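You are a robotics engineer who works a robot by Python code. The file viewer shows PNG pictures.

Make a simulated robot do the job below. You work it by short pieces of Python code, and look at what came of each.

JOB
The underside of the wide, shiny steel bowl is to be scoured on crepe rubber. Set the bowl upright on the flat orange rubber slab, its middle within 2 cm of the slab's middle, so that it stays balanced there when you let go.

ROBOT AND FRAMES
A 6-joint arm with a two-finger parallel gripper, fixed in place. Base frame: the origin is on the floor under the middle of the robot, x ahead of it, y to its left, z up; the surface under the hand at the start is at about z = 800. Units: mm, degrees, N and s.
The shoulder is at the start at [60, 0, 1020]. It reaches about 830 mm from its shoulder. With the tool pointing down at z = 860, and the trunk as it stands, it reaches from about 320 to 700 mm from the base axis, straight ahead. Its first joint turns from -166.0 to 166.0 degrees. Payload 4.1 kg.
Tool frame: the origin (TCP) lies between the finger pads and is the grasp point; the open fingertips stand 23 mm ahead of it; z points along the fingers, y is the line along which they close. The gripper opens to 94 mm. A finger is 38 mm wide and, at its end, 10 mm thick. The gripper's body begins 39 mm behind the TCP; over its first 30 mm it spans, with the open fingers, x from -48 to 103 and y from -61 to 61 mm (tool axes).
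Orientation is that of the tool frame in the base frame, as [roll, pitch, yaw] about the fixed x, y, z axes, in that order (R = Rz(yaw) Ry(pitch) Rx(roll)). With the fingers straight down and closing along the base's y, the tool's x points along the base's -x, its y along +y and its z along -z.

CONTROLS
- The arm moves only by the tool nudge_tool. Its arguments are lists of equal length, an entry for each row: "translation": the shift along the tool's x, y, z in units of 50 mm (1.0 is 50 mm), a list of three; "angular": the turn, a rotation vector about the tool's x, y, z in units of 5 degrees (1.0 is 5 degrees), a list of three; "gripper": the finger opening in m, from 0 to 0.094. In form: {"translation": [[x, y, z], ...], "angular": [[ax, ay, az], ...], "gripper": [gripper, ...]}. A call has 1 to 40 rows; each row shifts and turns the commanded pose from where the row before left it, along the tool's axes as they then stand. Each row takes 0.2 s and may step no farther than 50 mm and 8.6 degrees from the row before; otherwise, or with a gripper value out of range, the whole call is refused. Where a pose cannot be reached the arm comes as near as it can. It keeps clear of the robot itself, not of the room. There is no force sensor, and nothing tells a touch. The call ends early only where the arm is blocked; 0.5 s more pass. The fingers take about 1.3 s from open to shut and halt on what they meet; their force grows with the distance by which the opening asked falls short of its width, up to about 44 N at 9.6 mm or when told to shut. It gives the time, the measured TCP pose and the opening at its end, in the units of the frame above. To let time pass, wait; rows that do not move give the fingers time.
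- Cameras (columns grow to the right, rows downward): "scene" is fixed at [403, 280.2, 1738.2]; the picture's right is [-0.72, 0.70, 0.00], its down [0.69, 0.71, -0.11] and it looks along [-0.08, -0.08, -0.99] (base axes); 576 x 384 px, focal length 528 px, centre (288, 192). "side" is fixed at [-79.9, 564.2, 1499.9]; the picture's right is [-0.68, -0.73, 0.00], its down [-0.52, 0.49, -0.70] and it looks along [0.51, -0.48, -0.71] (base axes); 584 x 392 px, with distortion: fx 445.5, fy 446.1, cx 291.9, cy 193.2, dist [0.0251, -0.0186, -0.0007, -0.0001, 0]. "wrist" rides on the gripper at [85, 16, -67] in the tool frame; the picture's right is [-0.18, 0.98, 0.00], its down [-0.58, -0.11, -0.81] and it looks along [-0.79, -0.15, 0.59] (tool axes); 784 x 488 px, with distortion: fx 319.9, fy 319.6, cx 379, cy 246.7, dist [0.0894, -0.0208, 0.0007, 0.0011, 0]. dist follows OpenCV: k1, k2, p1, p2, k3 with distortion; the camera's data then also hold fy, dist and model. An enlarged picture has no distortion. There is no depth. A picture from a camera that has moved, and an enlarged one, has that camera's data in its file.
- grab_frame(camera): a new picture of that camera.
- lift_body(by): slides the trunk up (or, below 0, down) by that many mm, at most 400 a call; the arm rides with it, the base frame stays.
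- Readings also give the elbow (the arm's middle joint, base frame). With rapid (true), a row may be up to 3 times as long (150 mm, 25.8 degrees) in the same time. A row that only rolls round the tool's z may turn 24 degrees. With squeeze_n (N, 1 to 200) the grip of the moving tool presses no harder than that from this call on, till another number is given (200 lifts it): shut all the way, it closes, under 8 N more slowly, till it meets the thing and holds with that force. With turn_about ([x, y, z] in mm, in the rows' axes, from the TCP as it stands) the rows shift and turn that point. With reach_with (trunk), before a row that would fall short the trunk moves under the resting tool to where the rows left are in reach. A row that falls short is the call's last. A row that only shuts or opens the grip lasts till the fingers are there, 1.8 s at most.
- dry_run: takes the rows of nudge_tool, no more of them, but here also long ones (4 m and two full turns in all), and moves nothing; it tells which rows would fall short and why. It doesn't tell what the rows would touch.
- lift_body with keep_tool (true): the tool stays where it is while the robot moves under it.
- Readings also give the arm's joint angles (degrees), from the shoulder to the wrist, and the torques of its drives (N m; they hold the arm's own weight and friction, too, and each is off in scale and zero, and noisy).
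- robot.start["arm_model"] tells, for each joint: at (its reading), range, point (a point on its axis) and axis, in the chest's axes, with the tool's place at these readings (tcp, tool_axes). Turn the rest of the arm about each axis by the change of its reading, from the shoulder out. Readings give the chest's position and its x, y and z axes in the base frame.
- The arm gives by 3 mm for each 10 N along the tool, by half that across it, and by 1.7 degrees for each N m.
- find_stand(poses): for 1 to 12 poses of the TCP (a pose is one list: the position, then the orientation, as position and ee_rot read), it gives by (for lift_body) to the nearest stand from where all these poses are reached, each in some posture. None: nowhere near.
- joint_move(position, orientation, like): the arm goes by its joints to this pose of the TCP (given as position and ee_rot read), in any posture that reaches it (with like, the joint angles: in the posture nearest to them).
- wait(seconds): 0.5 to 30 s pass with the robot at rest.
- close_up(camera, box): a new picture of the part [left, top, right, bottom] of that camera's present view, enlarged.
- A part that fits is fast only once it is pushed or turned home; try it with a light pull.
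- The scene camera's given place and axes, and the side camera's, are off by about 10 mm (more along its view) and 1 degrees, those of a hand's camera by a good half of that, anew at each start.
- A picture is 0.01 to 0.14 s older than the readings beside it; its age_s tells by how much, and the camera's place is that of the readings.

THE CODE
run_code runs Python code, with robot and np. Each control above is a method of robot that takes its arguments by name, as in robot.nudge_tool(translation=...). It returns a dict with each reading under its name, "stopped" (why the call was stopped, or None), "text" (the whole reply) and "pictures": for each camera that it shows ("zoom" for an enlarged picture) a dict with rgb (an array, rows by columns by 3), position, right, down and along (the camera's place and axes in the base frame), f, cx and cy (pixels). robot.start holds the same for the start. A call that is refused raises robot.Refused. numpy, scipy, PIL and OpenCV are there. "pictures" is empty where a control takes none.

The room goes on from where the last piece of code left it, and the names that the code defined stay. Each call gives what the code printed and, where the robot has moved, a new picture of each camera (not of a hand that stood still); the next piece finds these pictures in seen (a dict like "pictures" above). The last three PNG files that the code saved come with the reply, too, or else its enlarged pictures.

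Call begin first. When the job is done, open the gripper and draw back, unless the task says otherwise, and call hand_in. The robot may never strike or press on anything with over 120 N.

Request:
begin()

```text
The code runs in /workdir/runs/start0.
t: 0.0
position: [431.2, 196.6, 1110.0]
ee_rot: [180.0, 0.0, -180.0]
finger_gap: 94.0
joint angles: [-27.9, 8.8, 0.0, 93.5, 0.0, 77.8, 27.9]
joint torques: [-0.75, -12.23, -0.31, -8.15, -0.04, -0.01, 0.25]
elbow: [132.7, 37.8, 1322.5]
trunk travel left (down, up): [-450.0, 140.0]
chest position: [-0.3, 0.7, 1018.8]
chest axes: [[1.0, 0.0, 0.0], [0.0, 1.0, -0.0001], [0.0, 0.0001, 1.0]]
at 0 s; pictures: scene, wrist, side
```

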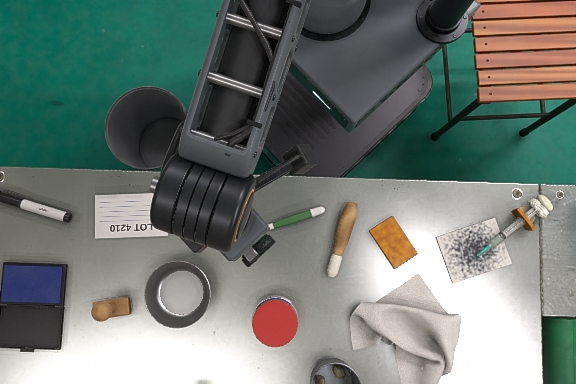

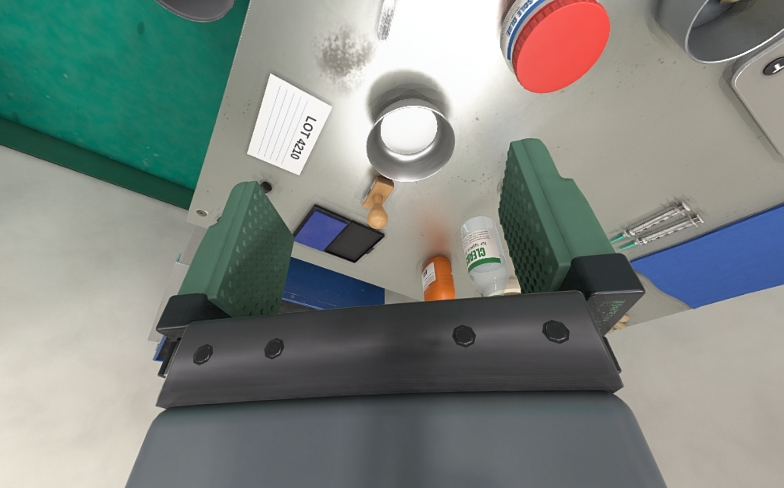

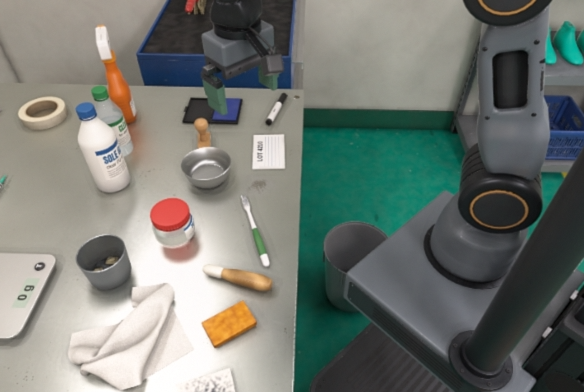

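```python
print(robot.start.keys())
for k,v in robot.start.items():
    if k!='pictures': print(k, v)
for k,p in robot.start['pictures'].items():
    print(k, {a:(b if a!='rgb' else b.shape) for a,b in p.items()})
from PIL import Image
def save(p,name): Image.fromarray(p['rgb']).save(name)
a=robot.close_up(camera='scene',box=[125,240,245,340]); save(a['pictures']['zoom'],'a.png')
b=robot.close_up(camera='scene',box=[340,195,460,295]); save(b['pictures']['zoom'],'b.png')
c=robot.close_up(camera='side',box=[155,125,265,215]); save(c['pictures']['zoom'],'c.png')
print({k:v for k,v in c['pictures']['zoom'].items() if k!='rgb'})
```

```text
dict_keys(['stopped', 'text', 't', 'position', 'ee_rot', 'finger_gap', 'joint angles', 'joint torques', 'elbow', 'trunk travel left (down, up)', 'chest position', 'chest axes', 'pictures', 'arm_model'])
stopped None
text t: 0.0
position: [431.2, 196.6, 1110.0]
ee_rot: [180.0, 0.0, -180.0]
finger_gap: 94.0
joint angles: [-27.9, 8.8, 0.0, 93.5, 0.0, 77.8, 27.9]
joint torques: [-0.75, -12.23, -0.31, -8.15, -0.04, -0.01, 0.25]
elbow: [132.7, 37.8, 1322.5]
trunk travel left (down, up): [-450.0, 140.0]
chest position: [-0.3, 0.7, 1018.8]
chest axes: [[1.0, 0.0, 0.0], [0.0, 1.0, -0.0001], [0.0, 0.0001, 1.0]]
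t 0.0
position [431.2, 196.6, 1110.0]
ee_rot [180.0, 0.0, -180.0]
finger_gap 94.0
joint angles [-27.9, 8.8, 0.0, 93.5, 0.0, 77.8, 27.9]
joint torques [-0.75, -12.23, -0.31, -8.15, -0.04, -0.01, 0.25]
elbow [132.7, 37.8, 1322.5]
trunk travel left (down, up) [-450.0, 140.0]
chest position [-0.3, 0.7, 1018.8]
chest axes [[1.0, 0.0, 0.0], [0.0, 1.0, -0.0001], [0.0, 0.0001, 1.0]]
arm_model {'at': [-27.93, 8.76, 0.0, 93.45, 0.0, 77.79, 27.93], 'range': [[-164.0, 164.0], [-84.0, 118.0], [0.0, 0.0], [2.0, 147.0], [-164.0, 164.0], [-115.0, 115.0], [-172.0, 172.0]], 'point': [[60.0, -0.1, -160.8], [60.0, -0.1, 0.1], [72.6, 6.6, 92.6], [133.7, 38.9, 303.1], [233.5, 91.8, 315.7], [431.3, 196.7, 267.2], [431.3, 196.7, 197.2]], 'axis': [[0.0, 0.0001, -1.0], [-0.4684, 0.8835, 0.0001], [0.0, 0.0, 0.0], [-0.4684, 0.8835, 0.0001], [0.8635, 0.4578, -0.2116], [-0.4684, 0.8835, 0.0], [0.0, 0.0, -1.0]], 'slides': [False, False, False, False, False, False, False], 'tcp': [431.3, 196.7, 90.2], 'tool_axes': [[-1.0, -0.0001, 0.0], [-0.0001, 1.0, 0.0], [0.0, 0.0, -1.0]]}
scene {'position': array([ 403. ,  280.2, 1738.2]), 'right': array([-0.7174,  0.6967,  0.    ]), 'down': array([ 0.6923,  0.7129, -0.1121]), 'along': array([-0.0781, -0.0804, -0.9937]), 'f': 527.5, 'cx': 288.0, 'cy': 192.0, 'age_s': 0.063, 'rgb': (384, 576, 3)}
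wrist {'position': array([ 345.4,  213.3, 1175.8]), 'right': array([ 1.848e-01,  9.828e-01, -7.000e-04]), 'down': array([ 0.5818, -0.1089,  0.806 ]), 'along': array([ 0.792 , -0.1493, -0.5919]), 'f': 319.9, 'cx': 379.0, 'cy': 246.7, 'fy': 319.6, 'dist': array([ 0.0894, -0.0208,  0.0007,  0.0011,  0.    ]), 'model': 'radial', 'age_s': 0.038, 'rgb': (488, 784, 3)}
side {'position': array([ -79.9,  564.2, 1499.9]), 'right': array([-0.6845, -0.729 ,  0.    ]), 'down': array([-0.5185,  0.4869, -0.7029]), 'along': array([ 0.5124, -0.4811, -0.7113]), 'f': 445.5, 'cx': 291.9, 'cy': 193.2, 'fy': 446.1, 'dist': array([ 0.0251, -0.0186, -0.0007, -0.0001,  0.    ]), 'model': 'radial', 'age_s': 0.093, 'rgb': (392, 584, 3)}
{'position': array([ -79.9,  564.2, 1499.9]), 'right': array([-0.6845, -0.729 ,  0.    ]), 'down': array([-0.5185,  0.4869, -0.7029]), 'along': array([ 0.5124, -0.4811, -0.7113]), 'f': 1941.5, 'cx': 648.2, 'cy': 296.4, 'age_s': 0.093}
at 0 s; pictures: a.png, b.png, c.png
```

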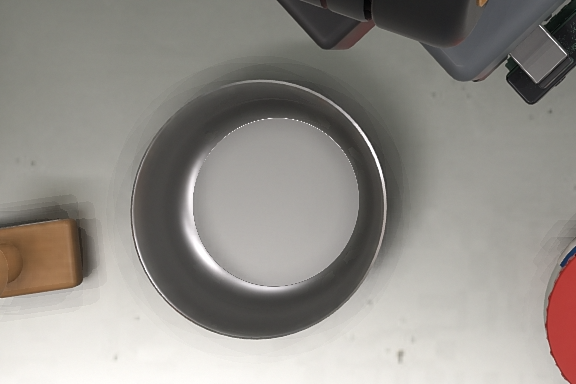

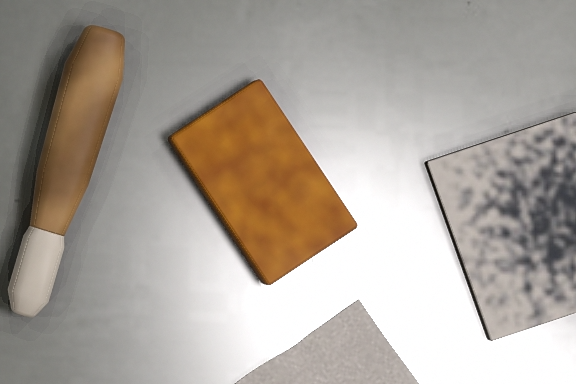

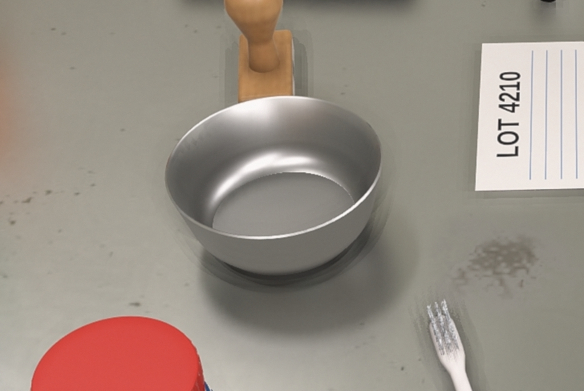

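```python
import cv2
from scipy.spatial.transform import Rotation as Rot
def ray(p,u,v):
    if 'dist' in p and p['dist'] is not None:
        K=np.array([[p['f'],0,p['cx']],[0,p.get('fy',p['f']),p['cy']],[0,0,1]])
        x,y=cv2.undistortPoints(np.array([[[u,v]]],float),K,np.array(p['dist']))[0,0]
    else:
        x=(u-p['cx'])/p['f']; y=(v-p['cy'])/p.get('fy',p['f'])
    d=np.array(p['along'])+x*np.array(p['right'])+y*np.array(p['down'])
    return np.array(p['position'],float), d/np.linalg.norm(d)
def onz(p,u,v,z):
    o,d=ray(p,u,v); return o+d*(z-o[2])/d[2]
def proj(p,X):
    X=np.atleast_2d(X)-np.array(p['position'])
    c=np.stack([X@np.array(p['right']),X@np.array(p['down']),X@np.array(p['along'])],1)
    K=np.array([[p['f'],0,p['cx']],[0,p.get('fy',p['f']),p['cy']],[0,0,1]])
    dist=np.array(p['dist']) if 'dist' in p else np.zeros(5)
    return cv2.projectPoints(c,np.zeros(3),np.zeros(3),K,dist)[0][:,0]
def tri(*obs):
    A=np.zeros((3,3));b=np.zeros(3);rs=[ray(*o) for o in obs]
    for o,d in rs:
        M=np.eye(3)-np.outer(d,d);A+=M;b+=M@o
    X=np.linalg.solve(A,b)
    return X,[np.linalg.norm(np.cross(X-o,d)) for o,d in rs]
np.set_printoptions(precision=1,suppress=True)
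A=a['pictures']['zoom'];B=b['pictures']['zoom'];C=c['pictures']['zoom']
print('rim',tri((A,259,209),(C,273,167)))
for z in (800,840,850):
    print(z,[onz(A,*q,z) for q in [(131,209),(386,209),(259,80),(259,339),(259,209)]])
print('floor',onz(A,276,202,803), np.linalg.norm(onz(A,193,202,803)-onz(A,359,202,803)))
d=robot.close_up(camera='side',box=[180,280,290,370]); D=d['pictures']['zoom']; save(D,'d.png')
print([onz(B,*q,815) for q in [(168,138),(261,79),(358,227),(268,286)]])
e=robot.close_up(camera='wrist',box=[340,70,490,200]); E=e['pictures']['zoom']; save(E,'e.png')
```

```text
rim (array([582.5, 202.3, 852.6]), [np.float64(1.3571195298406225), np.float64(1.3571195298406473)])
800 [array([635.8, 158.2, 800. ]), array([552.4, 239.3, 800. ]), array([554.3, 156.1, 800. ]), array([633.3, 241.5, 800. ]), array([593.9, 198.9, 800. ])]
840 [array([625.9, 163.4, 840. ]), array([546., 241., 840.]), array([547.8, 161.4, 840. ]), array([623.5, 243.1, 840. ]), array([585.8, 202.4, 840. ])]
850 [array([623.4, 164.7, 850. ]), array([544.4, 241.4, 850. ]), array([546.2, 162.7, 850. ]), array([621.1, 243.5, 850. ]), array([583.8, 203.2, 850. ])]
floor [585.6 202.3 803. ] 75.5005199693519
[array([276.9, 352.9, 815. ]), array([227.4, 363.5, 815. ]), array([243.7, 441.1, 815. ]), array([291.8, 431.3, 815. ])]
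at 0 s; pictures: d.png, e.png
```

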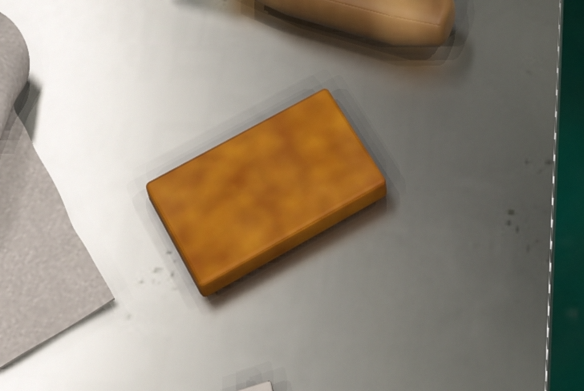

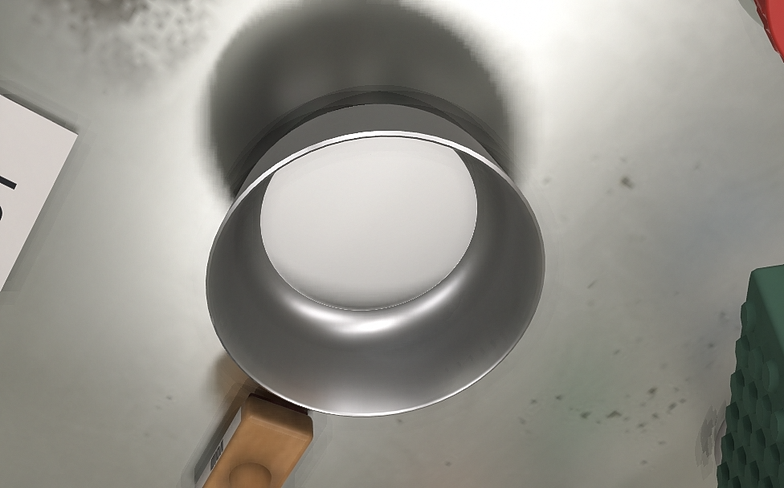

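```python
S0=robot.start['pictures']
sd=S0['side'];sc=S0['scene'];wr=S0['wrist']
print('sole base',onz(sd,113,178,800),'clean base',onz(sd,120,145,800),'spray',onz(sd,124,116,800))
print('jar top',tri((sd,170,212),(sc,275,322)))
print('stamp top',tri((sd,201,124),(sc,101,311)))
print('cup',onz(sd,108,275,800))
for u,v in zip([(168,138),(261,79),(358,227),(268,286)],[(328,88),(387,180),(203,286),(146,186)]):
    print(tri((B,*u),(D,*v)))
def RR(e): return Rot.from_euler('xyz',e,degrees=True)
state={'p':np.array(robot.start['position']),'R':RR(robot.start['ee_rot']),'g':0.094}
def upd(r):
    state['p']=np.array(r['position']);state['R']=RR(r['ee_rot']);state['last']=r
    return r
def rows(p0,R0,p1,R1,step=30,astep=6):
    rv=(R0.inv()*R1).as_rotvec()
    n=int(max(1,np.ceil(np.linalg.norm(p1-p0)/step),np.ceil(np.degrees(np.linalg.norm(rv))/astep)))
    T=[];An=[]
    for i in range(n):
        Ri=R0*Rot.from_rotvec(rv*i/n)
        T.append((Ri.inv().apply((p1-p0)/n)/50).tolist());An.append((np.degrees(rv)/n/5).tolist())
    return T,An
def go(p,R=None,g=None,step=30,astep=6,dry=False,**kw):
    p=np.array(p,float);R=state['R'] if R is None else R
    g=state['g'] if g is None else g
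    T,An=rows(state['p'],state['R'],p,R,step,astep)
    if dry:
        r=robot.dry_run(translation=T,angular=An,gripper=[g]*len(T));print(r['text']);return r
    state['g']=g
    r=upd(robot.nudge_tool(translation=T,angular=An,gripper=[g]*len(T),**kw))
    print('pos',r['position'],'rot',r['ee_rot'],'gap',r['finger_gap'],'stopped',r['stopped'],'j',r['joint angles'],'tq',r['joint torques'])
    return r
def down(yaw): return RR([180,0,180+yaw])
r=go([520,200,970],down(0))
print(r['text'])
```

```text
sole base [738.4 354.6 800. ] clean base [835.3 285.4 800. ] spray [938.3 218.7 800. ]
jar top (array([495.4, 344.5, 872.2]), [np.float64(2.199027977636293), np.float64(2.199027977636345)])
stamp top (array([686.1, 137.8, 869.7]), [np.float64(0.46586765558842147), np.float64(0.465867655588477)])
cup [502.7 487.1 800. ]
(array([276.5, 348.9, 825.9]), [np.float64(3.6637738498441546), np.float64(3.663773849844037)])
(array([228.3, 358.9, 830.2]), [np.float64(3.7662588136974393), np.float64(3.7662588136971777)])
(array([243.6, 434.8, 827.4]), [np.float64(4.779132136744859), np.float64(4.7791321367447495)])
(array([291.1, 425.9, 825.7]), [np.float64(4.127795435802552), np.float64(4.127795435802542)])
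pos [519.9, 199.6, 969.4] rot [180.0, -0.1, -180.0] gap 94.0 stopped None j [-23.5, 30.1, 0.0, 87.9, 0.0, 62.2, 23.5] tq [-1.48, -17.37, -0.52, -7.53, -0.13, -0.11, 0.33]
t: 1.7
position: [519.9, 199.6, 969.4]
ee_rot: [180.0, -0.1, -180.0]
finger_gap: 94.0
joint angles: [-23.5, 30.1, 0.0, 87.9, 0.0, 62.2, 23.5]
joint torques: [-1.48, -17.37, -0.52, -7.53, -0.13, -0.11, 0.33]
elbow: [234.2, 74.7, 1272.2]
joints allow a turn about the tool's z of: [140.0, -190.0]
trunk travel left (down, up): [-450.0, 140.0]
chest position: [-0.5, 0.7, 1018.9]
chest axes: [[1.0, 0.0, 0.0002], [0.0, 1.0, -0.0001], [-0.0002, 0.0001, 1.0]]
at 2 s; pictures: scene, wrist, side
```

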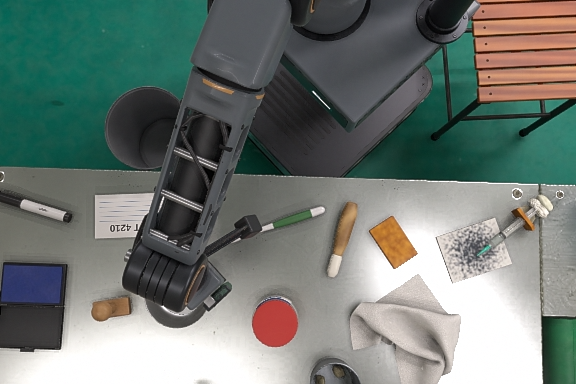

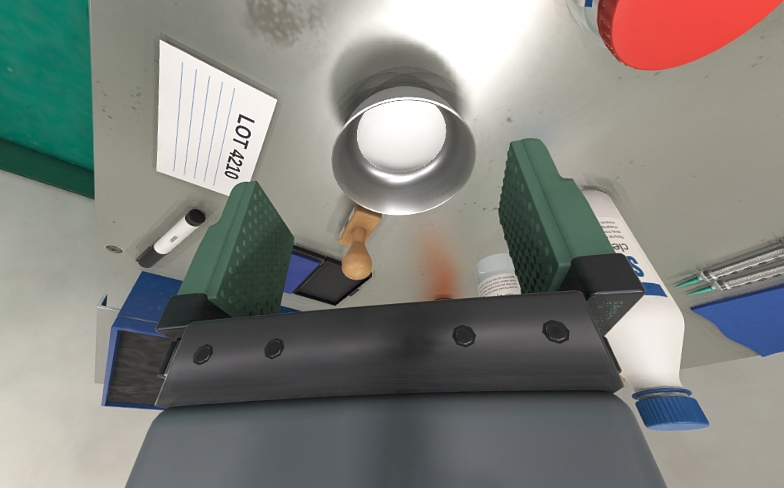

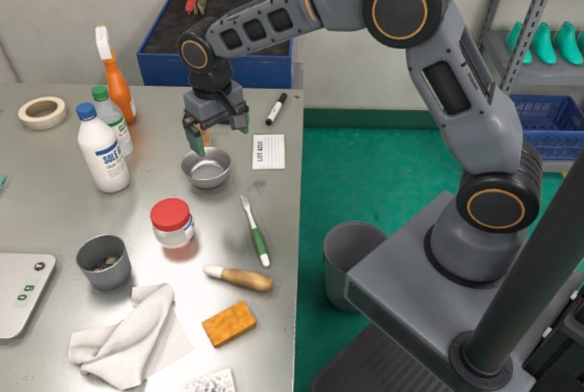

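```python
F=robot.close_up(camera='wrist',box=[290,70,520,225])['pictures']['zoom']; save(F,'f.png')
W1=seen['wrist']
r=go([470,170,900],down(0))
W2=r['pictures']['wrist'] if r['pictures'] else robot.grab_frame(camera='wrist')['pictures']['wrist']
q=proj(W2,[583,202,835])[0];print(q)
G=robot.close_up(camera='wrist',box=[int(q[0]-130),int(q[1]-85),int(q[0]+130),int(q[1]+85)])['pictures']['zoom']; save(G,'g.png')
```

```text
pos [470.0, 170.2, 900.4] rot [180.0, 0.1, -180.0] gap 94.0 stopped None j [-22.5, 27.0, 0.0, 106.2, 0.0, 46.7, 22.5] tq [-0.45, -15.2, -0.69, -6.54, -0.05, -0.11, 0.19]
[450.  257.4]
at 3 s; pictures: scene, wrist, side, f.png, g.png
```

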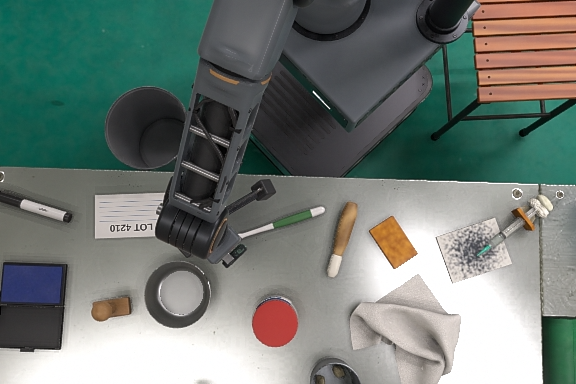

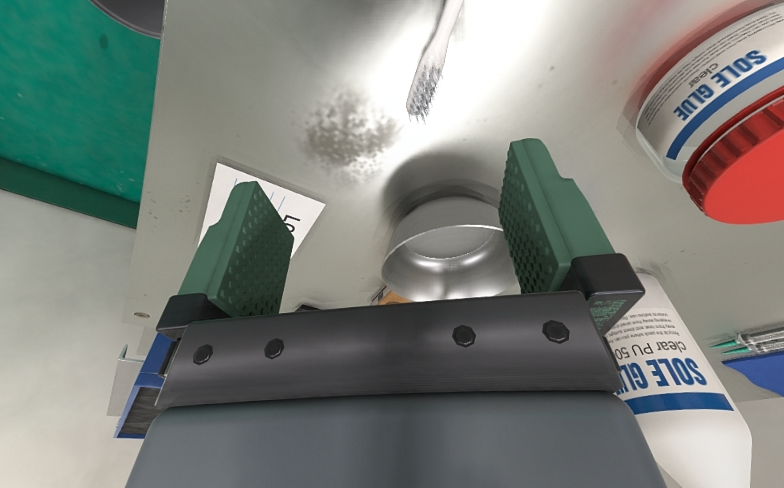

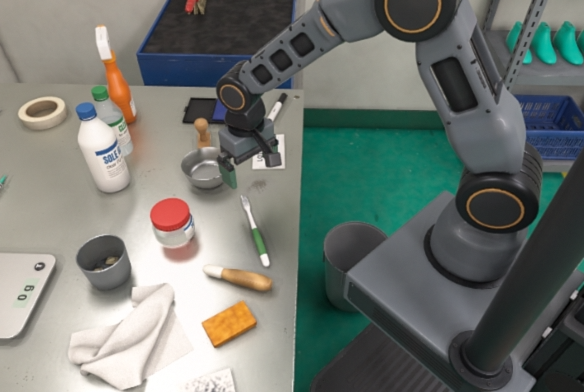

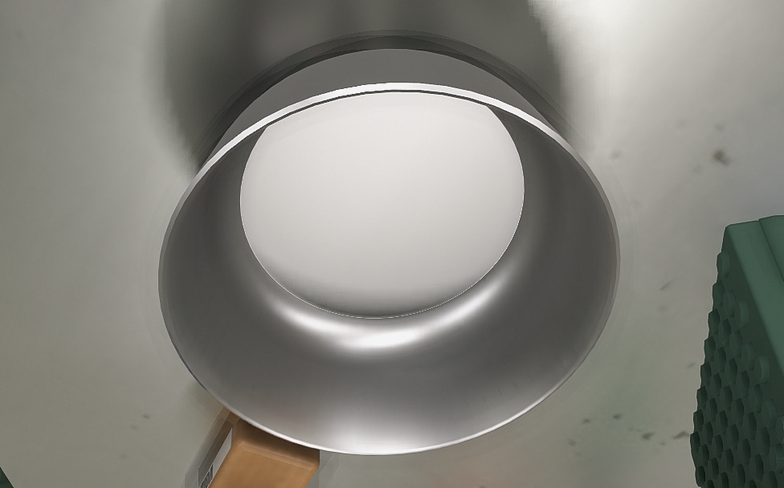

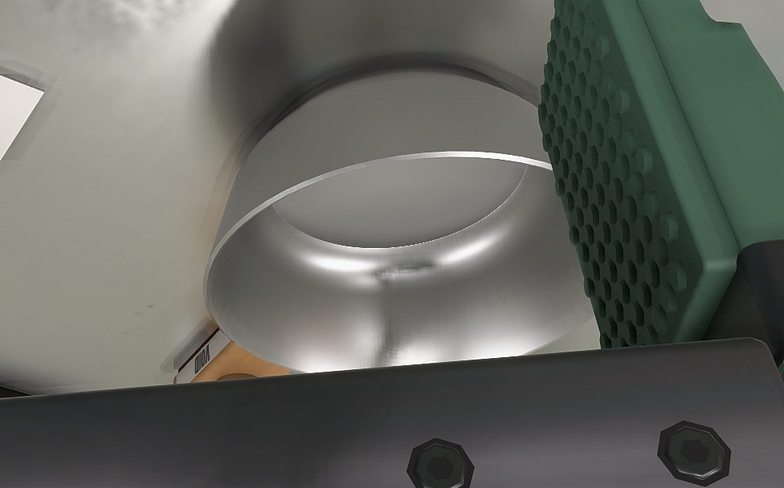

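```python
from scipy.optimize import least_squares
def circ(c,r,n=360):
    t=np.linspace(0,2*np.pi,n,endpoint=False)
    return np.stack([c[0]+r*np.cos(t),c[1]+r*np.sin(t),np.full(n,c[2])],1)
def fitc(obs,x0):
    def res(x):
        out=[]
        for p,pts in obs:
            for u,v in pts:
                X=onz(p,u,v,x[2]); out.append(np.hypot(*(X[:2]-x[:2]))-x[3])
        return np.array(out)
    s=least_squares(res,x0); return s.x,s.fun
rimE=[(206,287),(545,262),(380,131),(365,416),(280,163),(500,174),(260,384),(480,378)]
rimF=[(159,278),(620,258),(395,83),(365,455),(260,120),(530,116),(230,411),(520,412)]
rimG=[(204,285),(450,152),(300,184),(540,161),(230,346)]
x,f=fitc([(E,rimE),(F,rimF),(G,rimG)],[583,202,850,55]);print(x,f); rim=x
flE=[(260,220),(477,210),(362,310)]
flF=[(240,200),(524,188),(375,318),(266,127),(490,107)]
flG=[(380,248),(275,208),(527,168),(480,223)]
x,f=fitc([(E,flE),(F,flF),(G,flG)],[583,202,803,38]);print(x,f); fl=x
def ov(p,curves,name):
    im=p['rgb'].copy()
    for cv_,col in curves:
        for u,v in proj(p,cv_):
            if 0<=u<im.shape[1] and 0<=v<im.shape[0]: cv2.circle(im,(int(round(u)),int(round(v))),1,col,-1)
    Image.fromarray(im).save(name)
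for p,n in ((F,'f.png'),(G,'g.png'),(C,'c.png')):
    ov(p,[(circ(rim,rim[3],90),(255,0,0)),(circ(fl,fl[3],90),(0,0,255))],n)
```

```text
[598.9 204.  837.9  54.9] [-0.8  0.5 -1.1  1.  -1.6 -1.4 -0.1  1.  -0.2  0.2  1.  -0.9  1.   0.7
 -0.8 -1.8 -0.1  0.4  0.4  0.4  2.2]
[598.5 204.5 800.4  37.3] [-0.5  0.   1.3 -0.  -0.4 -0.9  0.5  0.4 -0.2 -0.2 -0.6  0.6]
at 3 s; pictures: f.png, g.png, c.png
```

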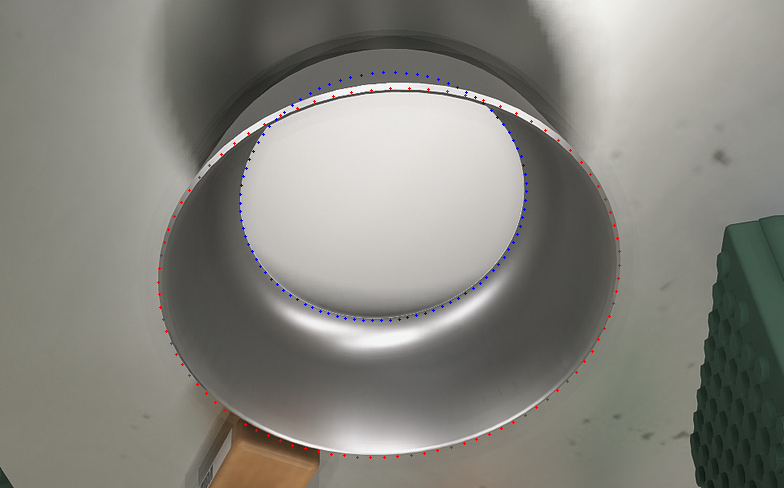

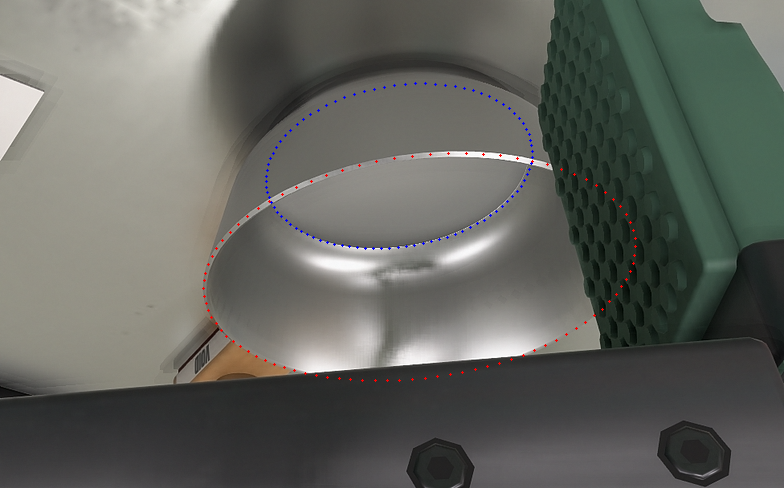

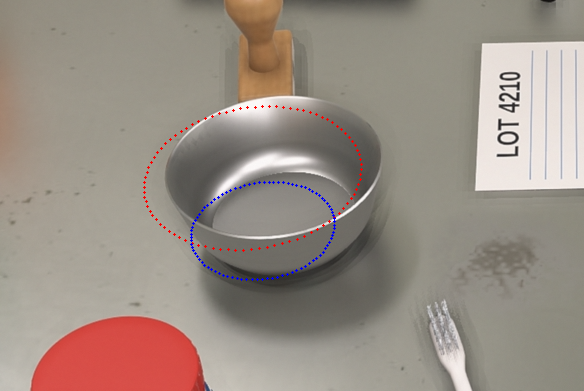

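```python
views={'E':(E,np.array(robot.start['position']),RR(robot.start['ee_rot'])),
       'F':(F,np.array([519.9,199.6,969.4]),RR([180,-0.1,-180])),
       'G':(G,state['p'].copy(),state['R'])}
def zoomat(X,hw=130,hh=None,cam='wrist'):
    p=robot.grab_frame(camera=cam)['pictures'][cam]
    H,W=p['rgb'].shape[:2]
    hh=hh or hw*H/W
    q=proj(p,X)[0]
    l=int(np.clip(q[0]-hw,0,W-2*hw));t=int(np.clip(q[1]-hh,0,H-2*hh))
    return robot.close_up(camera=cam,box=[l,t,int(l+2*hw),int(t+2*hh)])['pictures']['zoom'],p
go([490,170,965],down(0))
bc=np.array([598,204,825.])
for nm,yaw in (('H',75),('I',-60)):
    t=bc[:2]-70*np.array([np.cos(np.radians(yaw)),np.sin(np.radians(yaw))])
    r=go([t[0],t[1],965],down(yaw),astep=8)
    robot.wait(seconds=0.5)
    Z,full=zoomat(bc)
    views[nm]=(Z,state['p'].copy(),state['R']); views[nm+'f']=(full,state['p'].copy(),state['R'])
    ov(Z,[(circ(rim,rim[3],60),(255,0,0)),(circ(fl,fl[3],60),(0,0,255))],nm+'.png')
```

```text
pos [489.7, 170.0, 965.8] rot [180.0, 0.0, -180.0] gap 94.0 stopped None j [-21.6, 23.5, 0.0, 98.8, 0.0, 57.7, 21.6] tq [-0.87, -15.79, -0.54, -7.21, -0.09, 0.02, 0.26]
pos [581.1, 137.6, 964.7] rot [179.9, 0.0, -104.9] gap 94.0 stopped None j [-14.7, 36.9, 0.0, 77.6, 0.1, 65.6, -60.3] tq [-0.95, -18.47, -0.43, -7.87, -0.17, 0.01, 0.21]
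pos [564.0, 263.9, 965.3] rot [180.0, 0.3, 119.6] gap 94.0 stopped None j [-27.8, 42.9, 0.0, 67.3, -0.3, 69.8, 88.2] tq [-0.68, -20.07, -0.92, -7.61, 0.06, -0.14, 0.19]
at 11 s; pictures: scene, wrist, side, H.png, I.png
```

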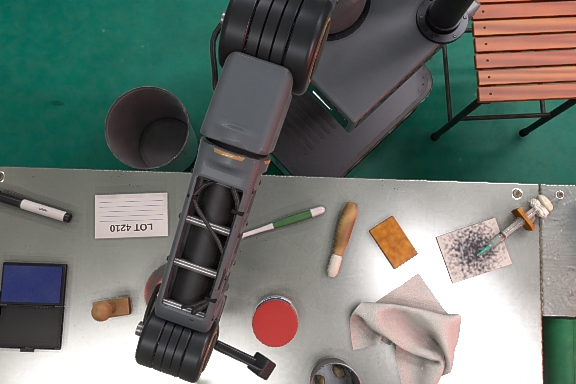

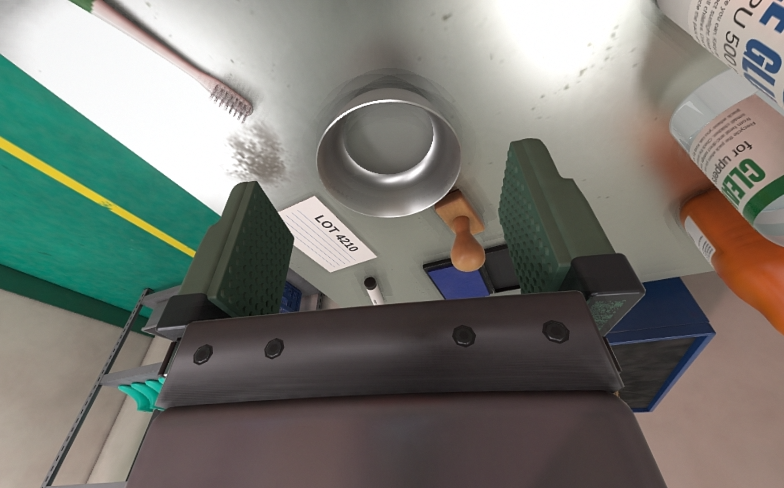

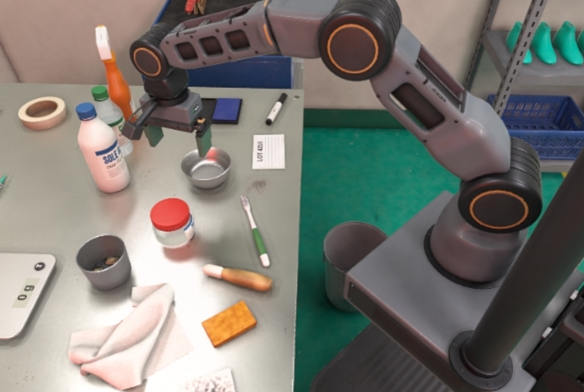

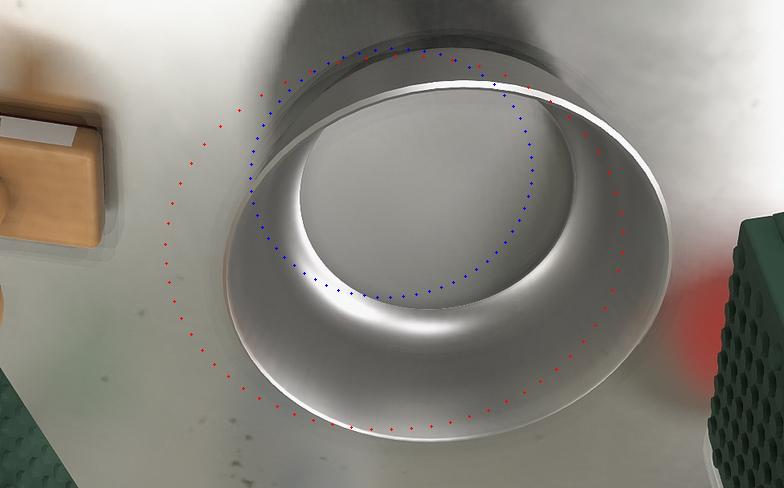

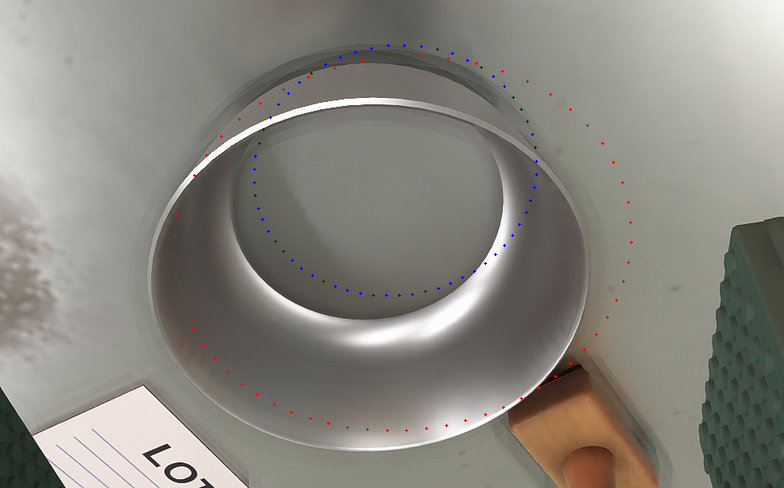

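```python
H_,I_=views['H'][0],views['I'][0]
rimH=[(223,268),(671,245),(465,80),(430,441),(300,140),(600,120),(290,400),(590,388)]
rimI=[(148,280),(590,262),(375,97),(365,451),(230,141),(520,149),(230,409),(510,408)]
flH=[(300,195),(574,180),(430,309),(324,128),(541,101)]
flI=[(233,205),(503,200),(365,319),(253,137),(478,129)]
def corr(p,cal):
    q=dict(p); M=np.stack([p['right'],p['down'],p['along']],1)
    u,s,vt=np.linalg.svd(M);M=u@vt
    q['position']=np.array(p['position'])+M@cal[:3]
    M2=M@Rot.from_rotvec(np.radians(cal[3:6])).as_matrix()
    q['right'],q['down'],q['along']=M2[:,0],M2[:,1],M2[:,2]
    return q
obsR=[(E,rimE),(F,rimF),(G,rimG),(H_,rimH),(I_,rimI)]
obsF=[(E,flE),(F,flF),(G,flG),(H_,flH),(I_,flI)]
def res(x):
    cal=x[:6];c=x[6:8];out=[]
    for obs,z,r_ in ((obsR,x[8],x[9]),(obsF,x[10],x[11])):
        for p,pts in obs:
            pc=corr(p,cal)
            for u,v in pts:
                X=onz(pc,u,v,z);out.append((np.hypot(*(X[:2]-c))-r_)/0.6)
    return np.r_[out,cal[:3]/5,cal[3:]/0.6]
s=least_squares(res,[0,0,0,0,0,0,590,204,840,55,802,37]);print(np.round(s.x,2).tolist(),np.std(s.fun)); print(s.fun)
print('sd',np.sqrt(np.diag(np.linalg.inv(s.jac.T@s.jac))))
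cal=s.x[:6];bx=s.x[6:8];zr,rr,zf,rf=s.x[8:]
for p,n in ((H_,'H.png'),(G,'g.png'),(I_,'I.png')):
    ov(corr(p,cal),[(circ([*bx,zr],rr,90),(255,0,0)),(circ([*bx,zf],rf,90),(0,0,255))],n)
```

```text
[-2.7, -3.41, -8.4, 0.4, -0.07, -0.3, 587.45, 202.72, 839.41, 54.36, 801.47, 37.01] 1.0471345806665353
[ 0.3  0.6  0.3 -0.3 -0.3 -1.2 -0.5 -0.5  0.3  0.7  1.4 -1.   1.5  1.1
 -0.4 -2.8 -0.1  0.8  0.5  1.1  3.4  0.4 -0.4 -0.6  0.7 -2.  -0.8  1.4
 -0.9 -0.2  0.4 -0.5  1.3 -1.2 -2.2 -1.8  1.3  0.2  0.1 -0.2  0.1  0.2
 -1.2  0.9  1.4 -0.8 -0.7  0.   1.1  0.  -0.9  1.1 -0.5 -0.3 -1.6  0.6
  1.1 -0.7  0.3 -0.5 -0.7 -1.7  0.7 -0.1 -0.5]
sd [0.5 4.  3.  0.1 0.1 0.2 0.2 0.2 5.  0.2 5.  0.2]
at 11 s; pictures: H.png, g.png, I.png
```

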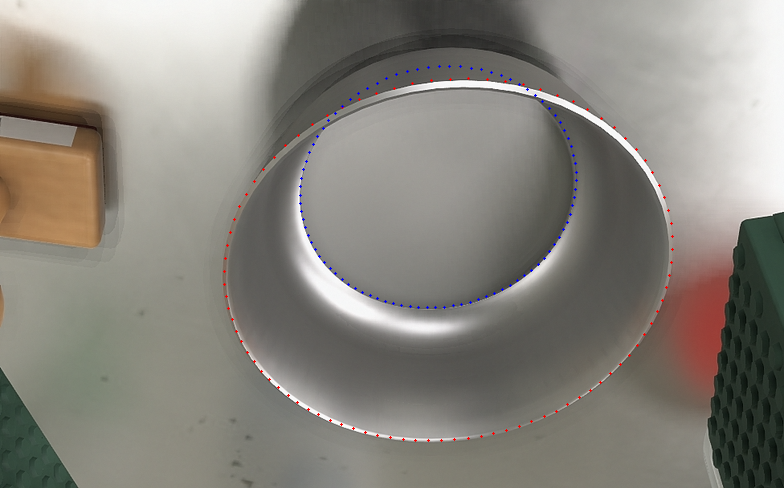

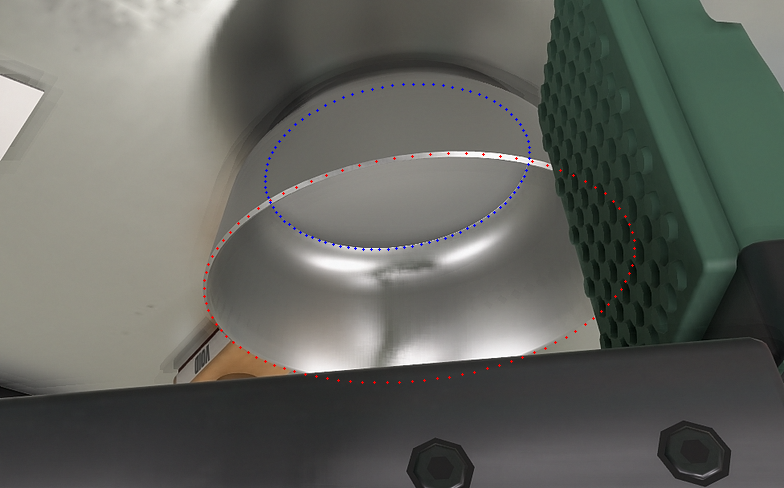

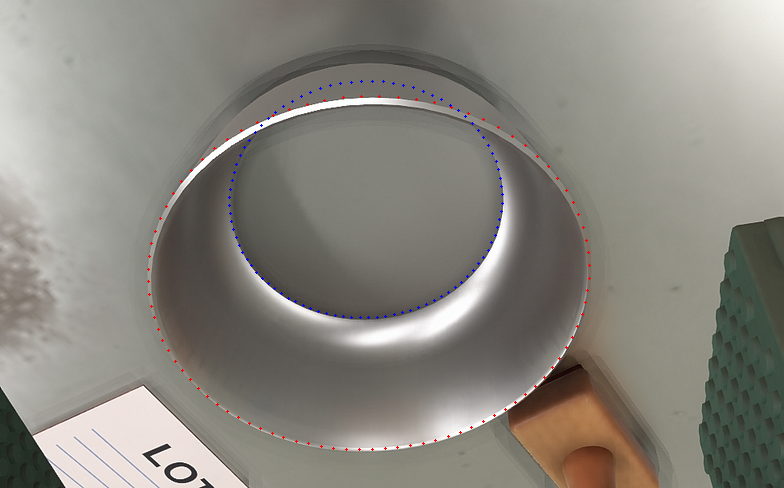

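```python
Gc=corr(G,cal)
for u,v in [(204,285),(210,255),(216,235),(224,210),(232,185),(240,166),(250,150),(270,125),(290,108),(340,80),(420,69),(500,86)]:
    o,d=ray(Gc,u,v)
    zs=np.arange(798,842,2.)
    P=o+d*((zs-o[2])/d[2])[:,None]
    if u==204: tab=[]
    tab.append(np.hypot(*(P[:,:2]-bx).T))
for z,r_ in zip(zs,np.min(tab,0)): print(z,round(r_,1),end=' | ')
print()
go([500,200,965],down(0),astep=8)
Rt=Rot.from_euler('y',30,degrees=True)*down(0)
print(Rt.as_matrix())
go([550,200,915],Rt,dry=True)
r=go([550,200,915],Rt)
robot.wait(seconds=0.5)
J,full=zoomat(bc,hw=170)
ov(corr(J,cal),[(circ([*bx,zr],rr,90),(255,0,0)),(circ([*bx,zf],rf,90),(0,0,255))],'J.png')
```

```text
798.0 38.8 | 800.0 40.7 | 802.0 42.1 | 804.0 43.5 | 806.0 45.0 | 808.0 46.1 | 810.0 47.0 | 812.0 47.6 | 814.0 48.2 | 816.0 49.0 | 818.0 49.2 | 820.0 49.7 | 822.0 50.3 | 824.0 51.0 | 826.0 51.4 | 828.0 51.8 | 830.0 52.3 | 832.0 52.9 | 834.0 53.3 | 836.0 53.8 | 838.0 54.3 | 840.0 54.4 | 
pos [498.1, 199.0, 964.8] rot [179.5, 0.3, -179.6] gap 94.0 stopped None j [-24.3, 26.8, 0.0, 94.0, 0.5, 58.9, 23.6] tq [-1.04, -16.14, -0.62, -7.86, -0.11, 0.08, 0.25]
[[-0.9  0.  -0.5]
 [ 0.   1.   0. ]
 [ 0.5  0.  -0.9]]
every row is in reach
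pos [549.9, 199.7, 913.5] rot [-179.8, -30.5, 179.5] gap 94.0 stopped None j [-19.0, 58.6, 0.0, 52.2, 9.6, 98.2, 18.3] tq [-1.36, -21.9, -0.48, -7.31, 0.07, 0.49, 0.21]
at 15 s; pictures: scene, wrist, side, J.png
```

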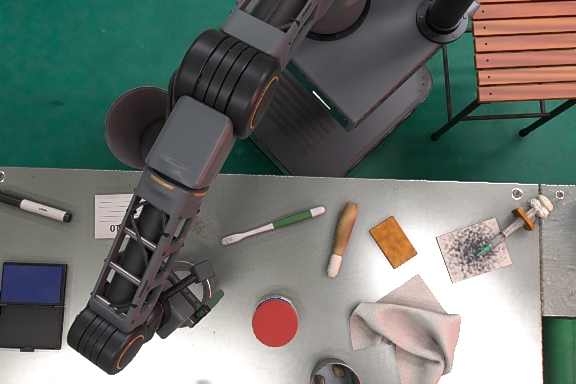

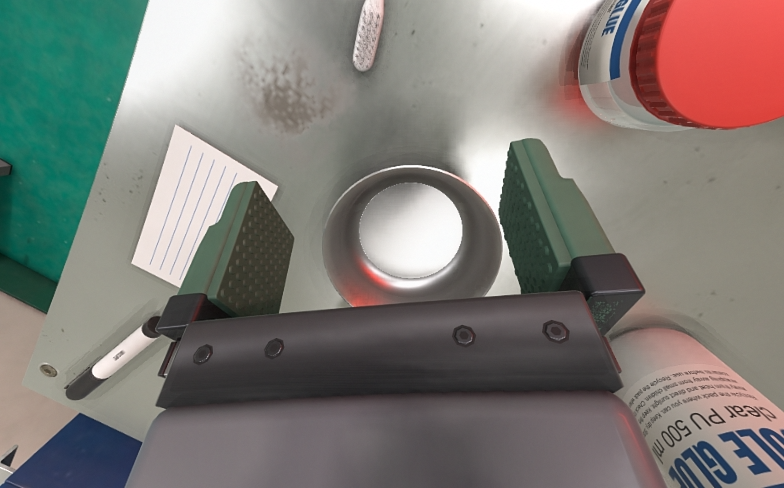

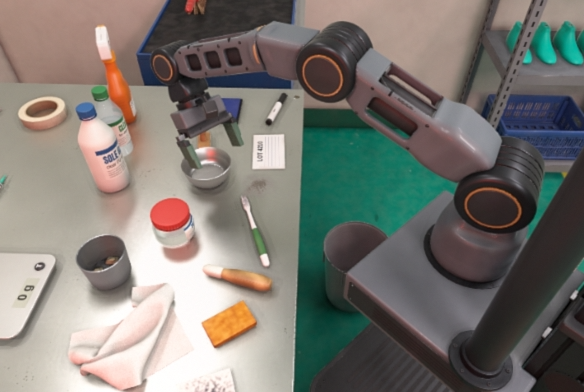

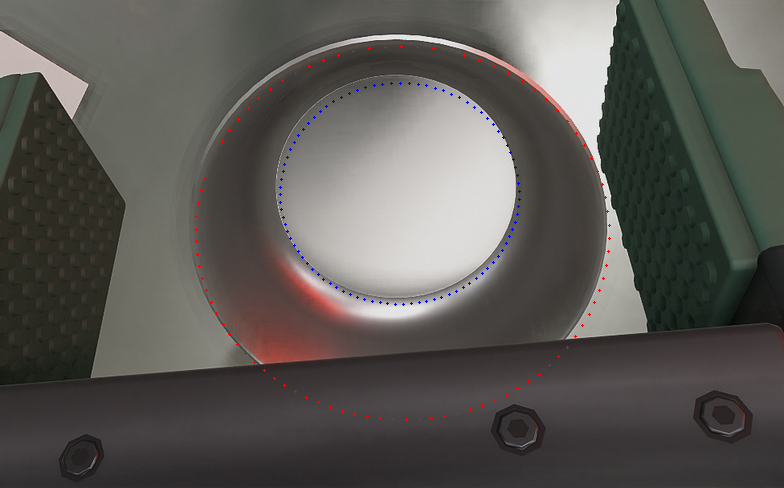

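```python
obsR.append((J,[(192,225),(400,34),(608,212),(260,83),(540,88),(260,362),(566,339)]))
obsF.append((J,[(276,187),(396,74),(517,186),(398,297)]))
s=least_squares(res,s.x);print(np.round(s.x,2).tolist(),np.std(s.fun))
print('sd',np.sqrt(np.diag(np.linalg.inv(s.jac.T@s.jac))))
cal=s.x[:6];bx=s.x[6:8];zr,rr,zf,rf=s.x[8:]
go([520,200,975],down(0))
sc0=np.array([260,397,815.])
yaw=45
t=sc0[:2]-40*np.array([np.cos(np.radians(yaw)),np.sin(np.radians(yaw))])
go([t[0],t[1],960],down(yaw),dry=True)
go([t[0],t[1],960],down(yaw))
robot.wait(seconds=0.5)
K1,full=zoomat(sc0,hw=130); save(K1,'K1.png')
```

```text
[-2.52, 1.06, -11.82, 0.39, -0.09, -0.37, 587.44, 202.7, 844.93, 54.36, 806.99, 37.02] 0.9991623169616336
sd [0.5 0.6 0.7 0.1 0.1 0.2 0.2 0.2 0.7 0.2 0.8 0.2]
pos [521.1, 201.8, 975.6] rot [179.8, 0.3, -179.9] gap 94.0 stopped None j [-23.5, 29.4, 0.0, 87.8, 0.0, 62.5, 23.4] tq [-1.45, -16.55, -0.72, -8.03, 0.07, 0.08, 0.3]
every row is in reach
pos [230.9, 366.5, 960.2] rot [-179.7, -0.1, -134.6] gap 94.0 stopped None j [-65.2, 14.8, 0.0, 112.6, -0.5, 52.9, 20.2] tq [-0.77, -12.9, -0.51, -7.16, 0.02, -0.09, 0.22]
at 20 s; pictures: scene, wrist, side, K1.png
```

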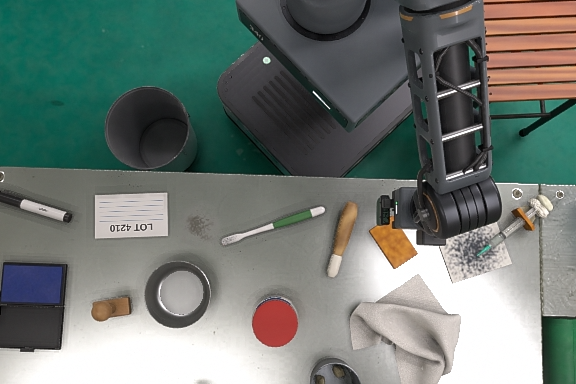

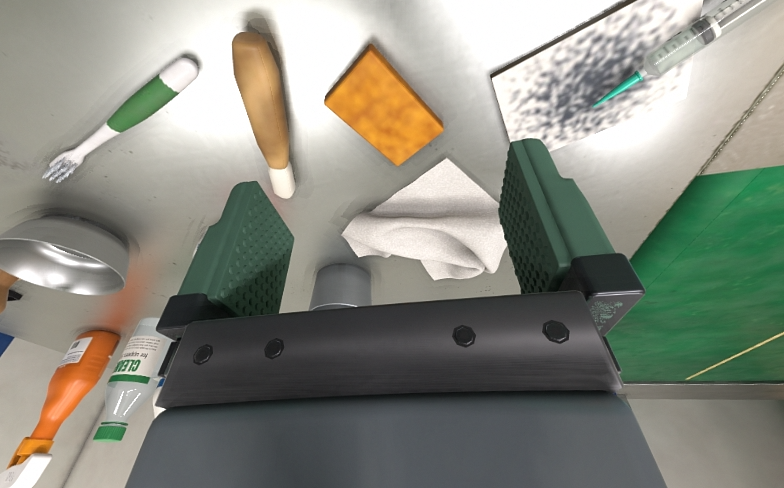

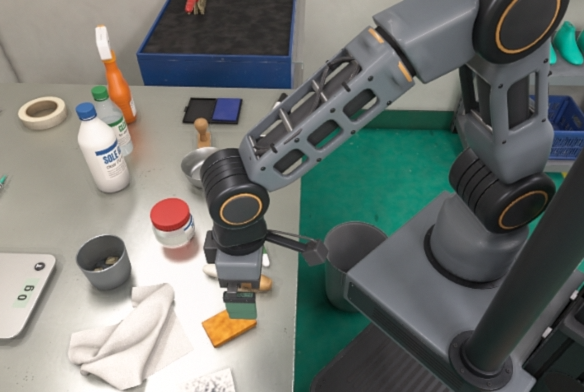

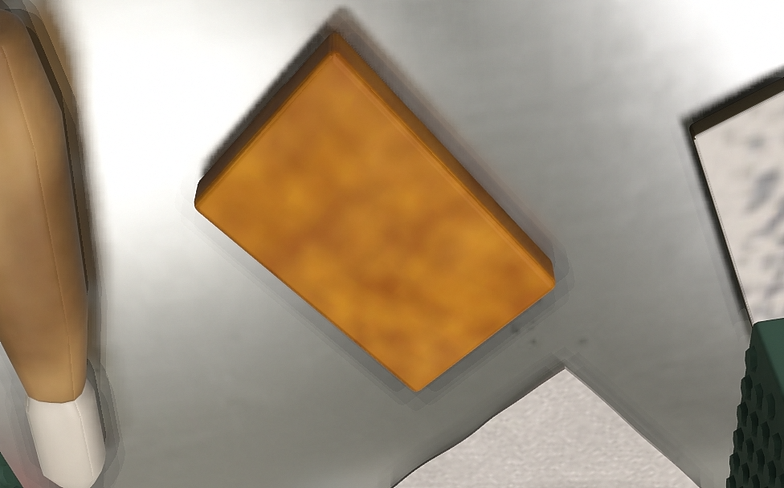

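```python
for nm,yaw,dd,z in (('K2',0,50,925),('K3',100,55,925)):
    t=sc0[:2]-dd*np.array([np.cos(np.radians(yaw)),np.sin(np.radians(yaw))])
    go([t[0],t[1],z],down(yaw),astep=8)
    robot.wait(seconds=0.5)
    Z,full=zoomat(sc0,hw=130); save(Z,nm+'.png'); globals()[nm]=Z
```

```text
pos [210.2, 397.2, 924.3] rot [-179.6, -0.2, 179.9] gap 94.0 stopped None j [-69.2, 21.8, 0.0, 109.6, 0.2, 49.0, 69.3] tq [-0.59, -14.71, -0.7, -6.52, 0.06, -0.13, 0.2]
pos [269.6, 343.2, 924.7] rot [-180.0, 0.4, -80.4] gap 94.0 stopped None j [-58.5, 18.1, 0.0, 115.3, 0.4, 46.4, -41.4] tq [-0.9, -12.55, -0.71, -7.01, 0.02, 0.0, 0.23]
at 26 s; pictures: scene, wrist, side, K2.png, K3.png
```

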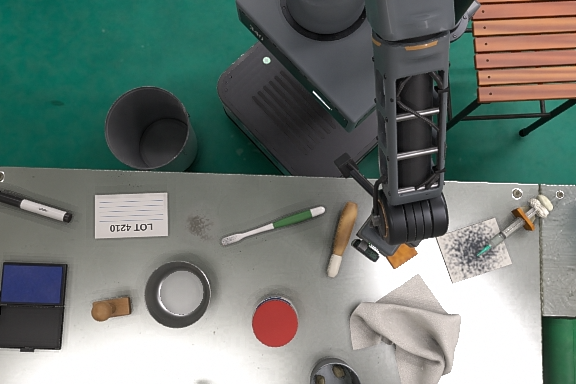

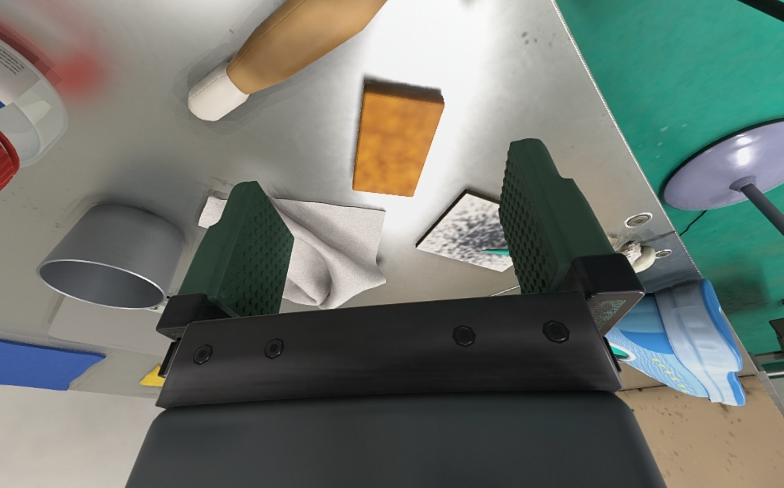

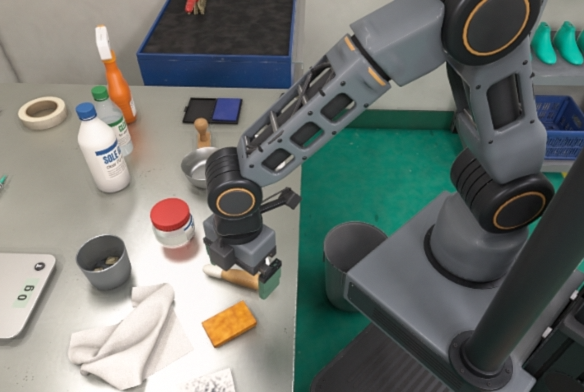

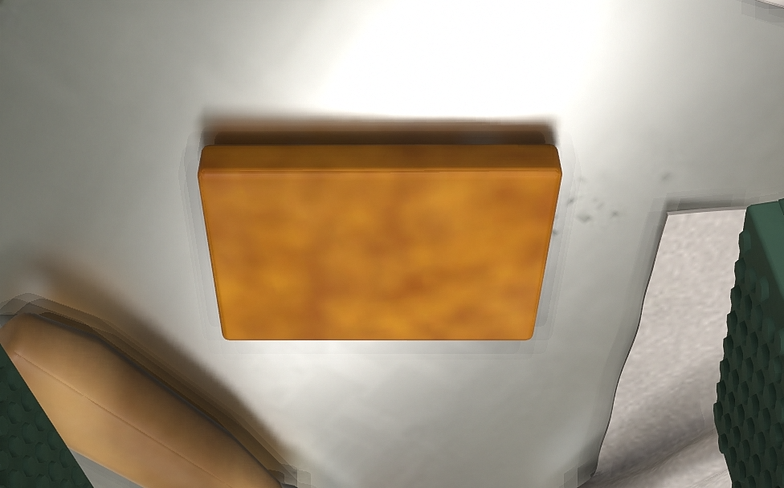

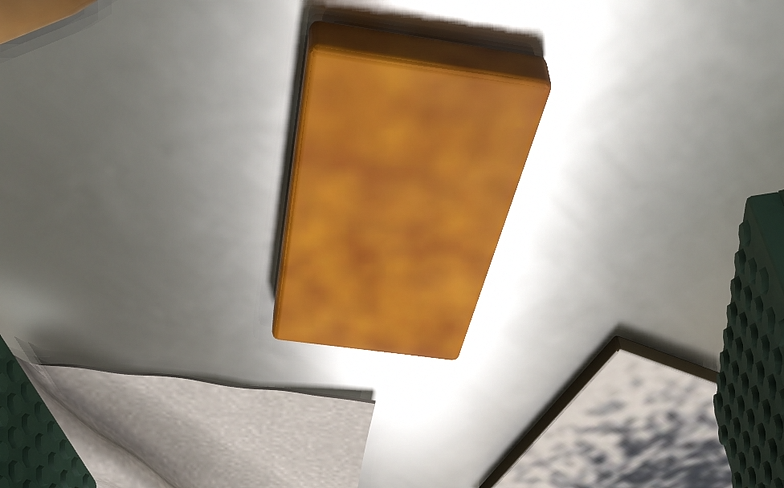

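```python
k1,k2,k3=[corr(k,cal) for k in (K1,K2,K3)]
cs=[]
for q1,q2,q3 in [((336,50),(198,170),(551,82)),((557,285),(562,169),(458,360)),((417,393),(533,340),(274,338)),((194,206),(223,340),(310,47))]:
    X,e_=tri((k1,*q1),(k2,*q2),(k3,*q3));cs.append(X);print(X,np.array(e_))
cs=np.array(cs);slab=cs.mean(0);print('slab',slab,[np.linalg.norm(cs[i]-cs[(i+1)%4]) for i in range(4)])
print('bottom corner',tri((k1,335,31),(k2,203,145),(k3,545,57)))
print('tile',tri((k1,694,137),(k3,618,349)))
print('cloth',tri((k1,566,369),(k2,668,213),(k3,375,402)))
print('tool', onz(k1,80,180,820), onz(k1,104,450,812))
print(np.degrees(np.arctan2(*(cs[1]-cs[0])[[1,0]])))
# fingers check
Wc=corr(seen['wrist'],cal)
for u,v in [(511,142),(499,210),(257,182),(294,237)]:
    o,d=ray(Wc,u,v);o=state['R'].inv().apply(o-state['p']);d=state['R'].inv().apply(d)
    print(o+d*(23-o[2])/d[2])
```

```text
[231.5 356.1 810.3] [0.7 0.5 0.4]
[244.9 433.5 810.9] [0.4 0.3 0.3]
[293.3 425.4 810.9] [0.4 0.2 0.2]
[279.7 347.5 811.2] [0.5 0.4 0.5]
slab [262.3 390.6 810.8] [np.float64(78.56729593449123), np.float64(49.04090031954776), np.float64(79.05852644229603), np.float64(48.882948201016276)]
bottom corner (array([231.8, 356. , 800.7]), [np.float64(0.4930432932033219), np.float64(0.3162906399550003), np.float64(0.37266581688293593)])
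tile (array([201.1, 436.7, 803.7]), [np.float64(0.17591016443911123), np.float64(0.17591016443901908)])
cloth (array([266.7, 458.8, 802.7]), [np.float64(0.7917357630244324), np.float64(0.6001286770433615), np.float64(0.38640561604048074)])
tool [283.4 322.2 820. ] [364.6 360.9 812. ]
80.21536218852897
[18.4 47.8 23. ]
[-15.8  47.9  23. ]
[ 17.1 -46.8  23. ]
[-18.2 -46.3  23. ]
at 26 s; pictures: none, as the robot has not moved
```

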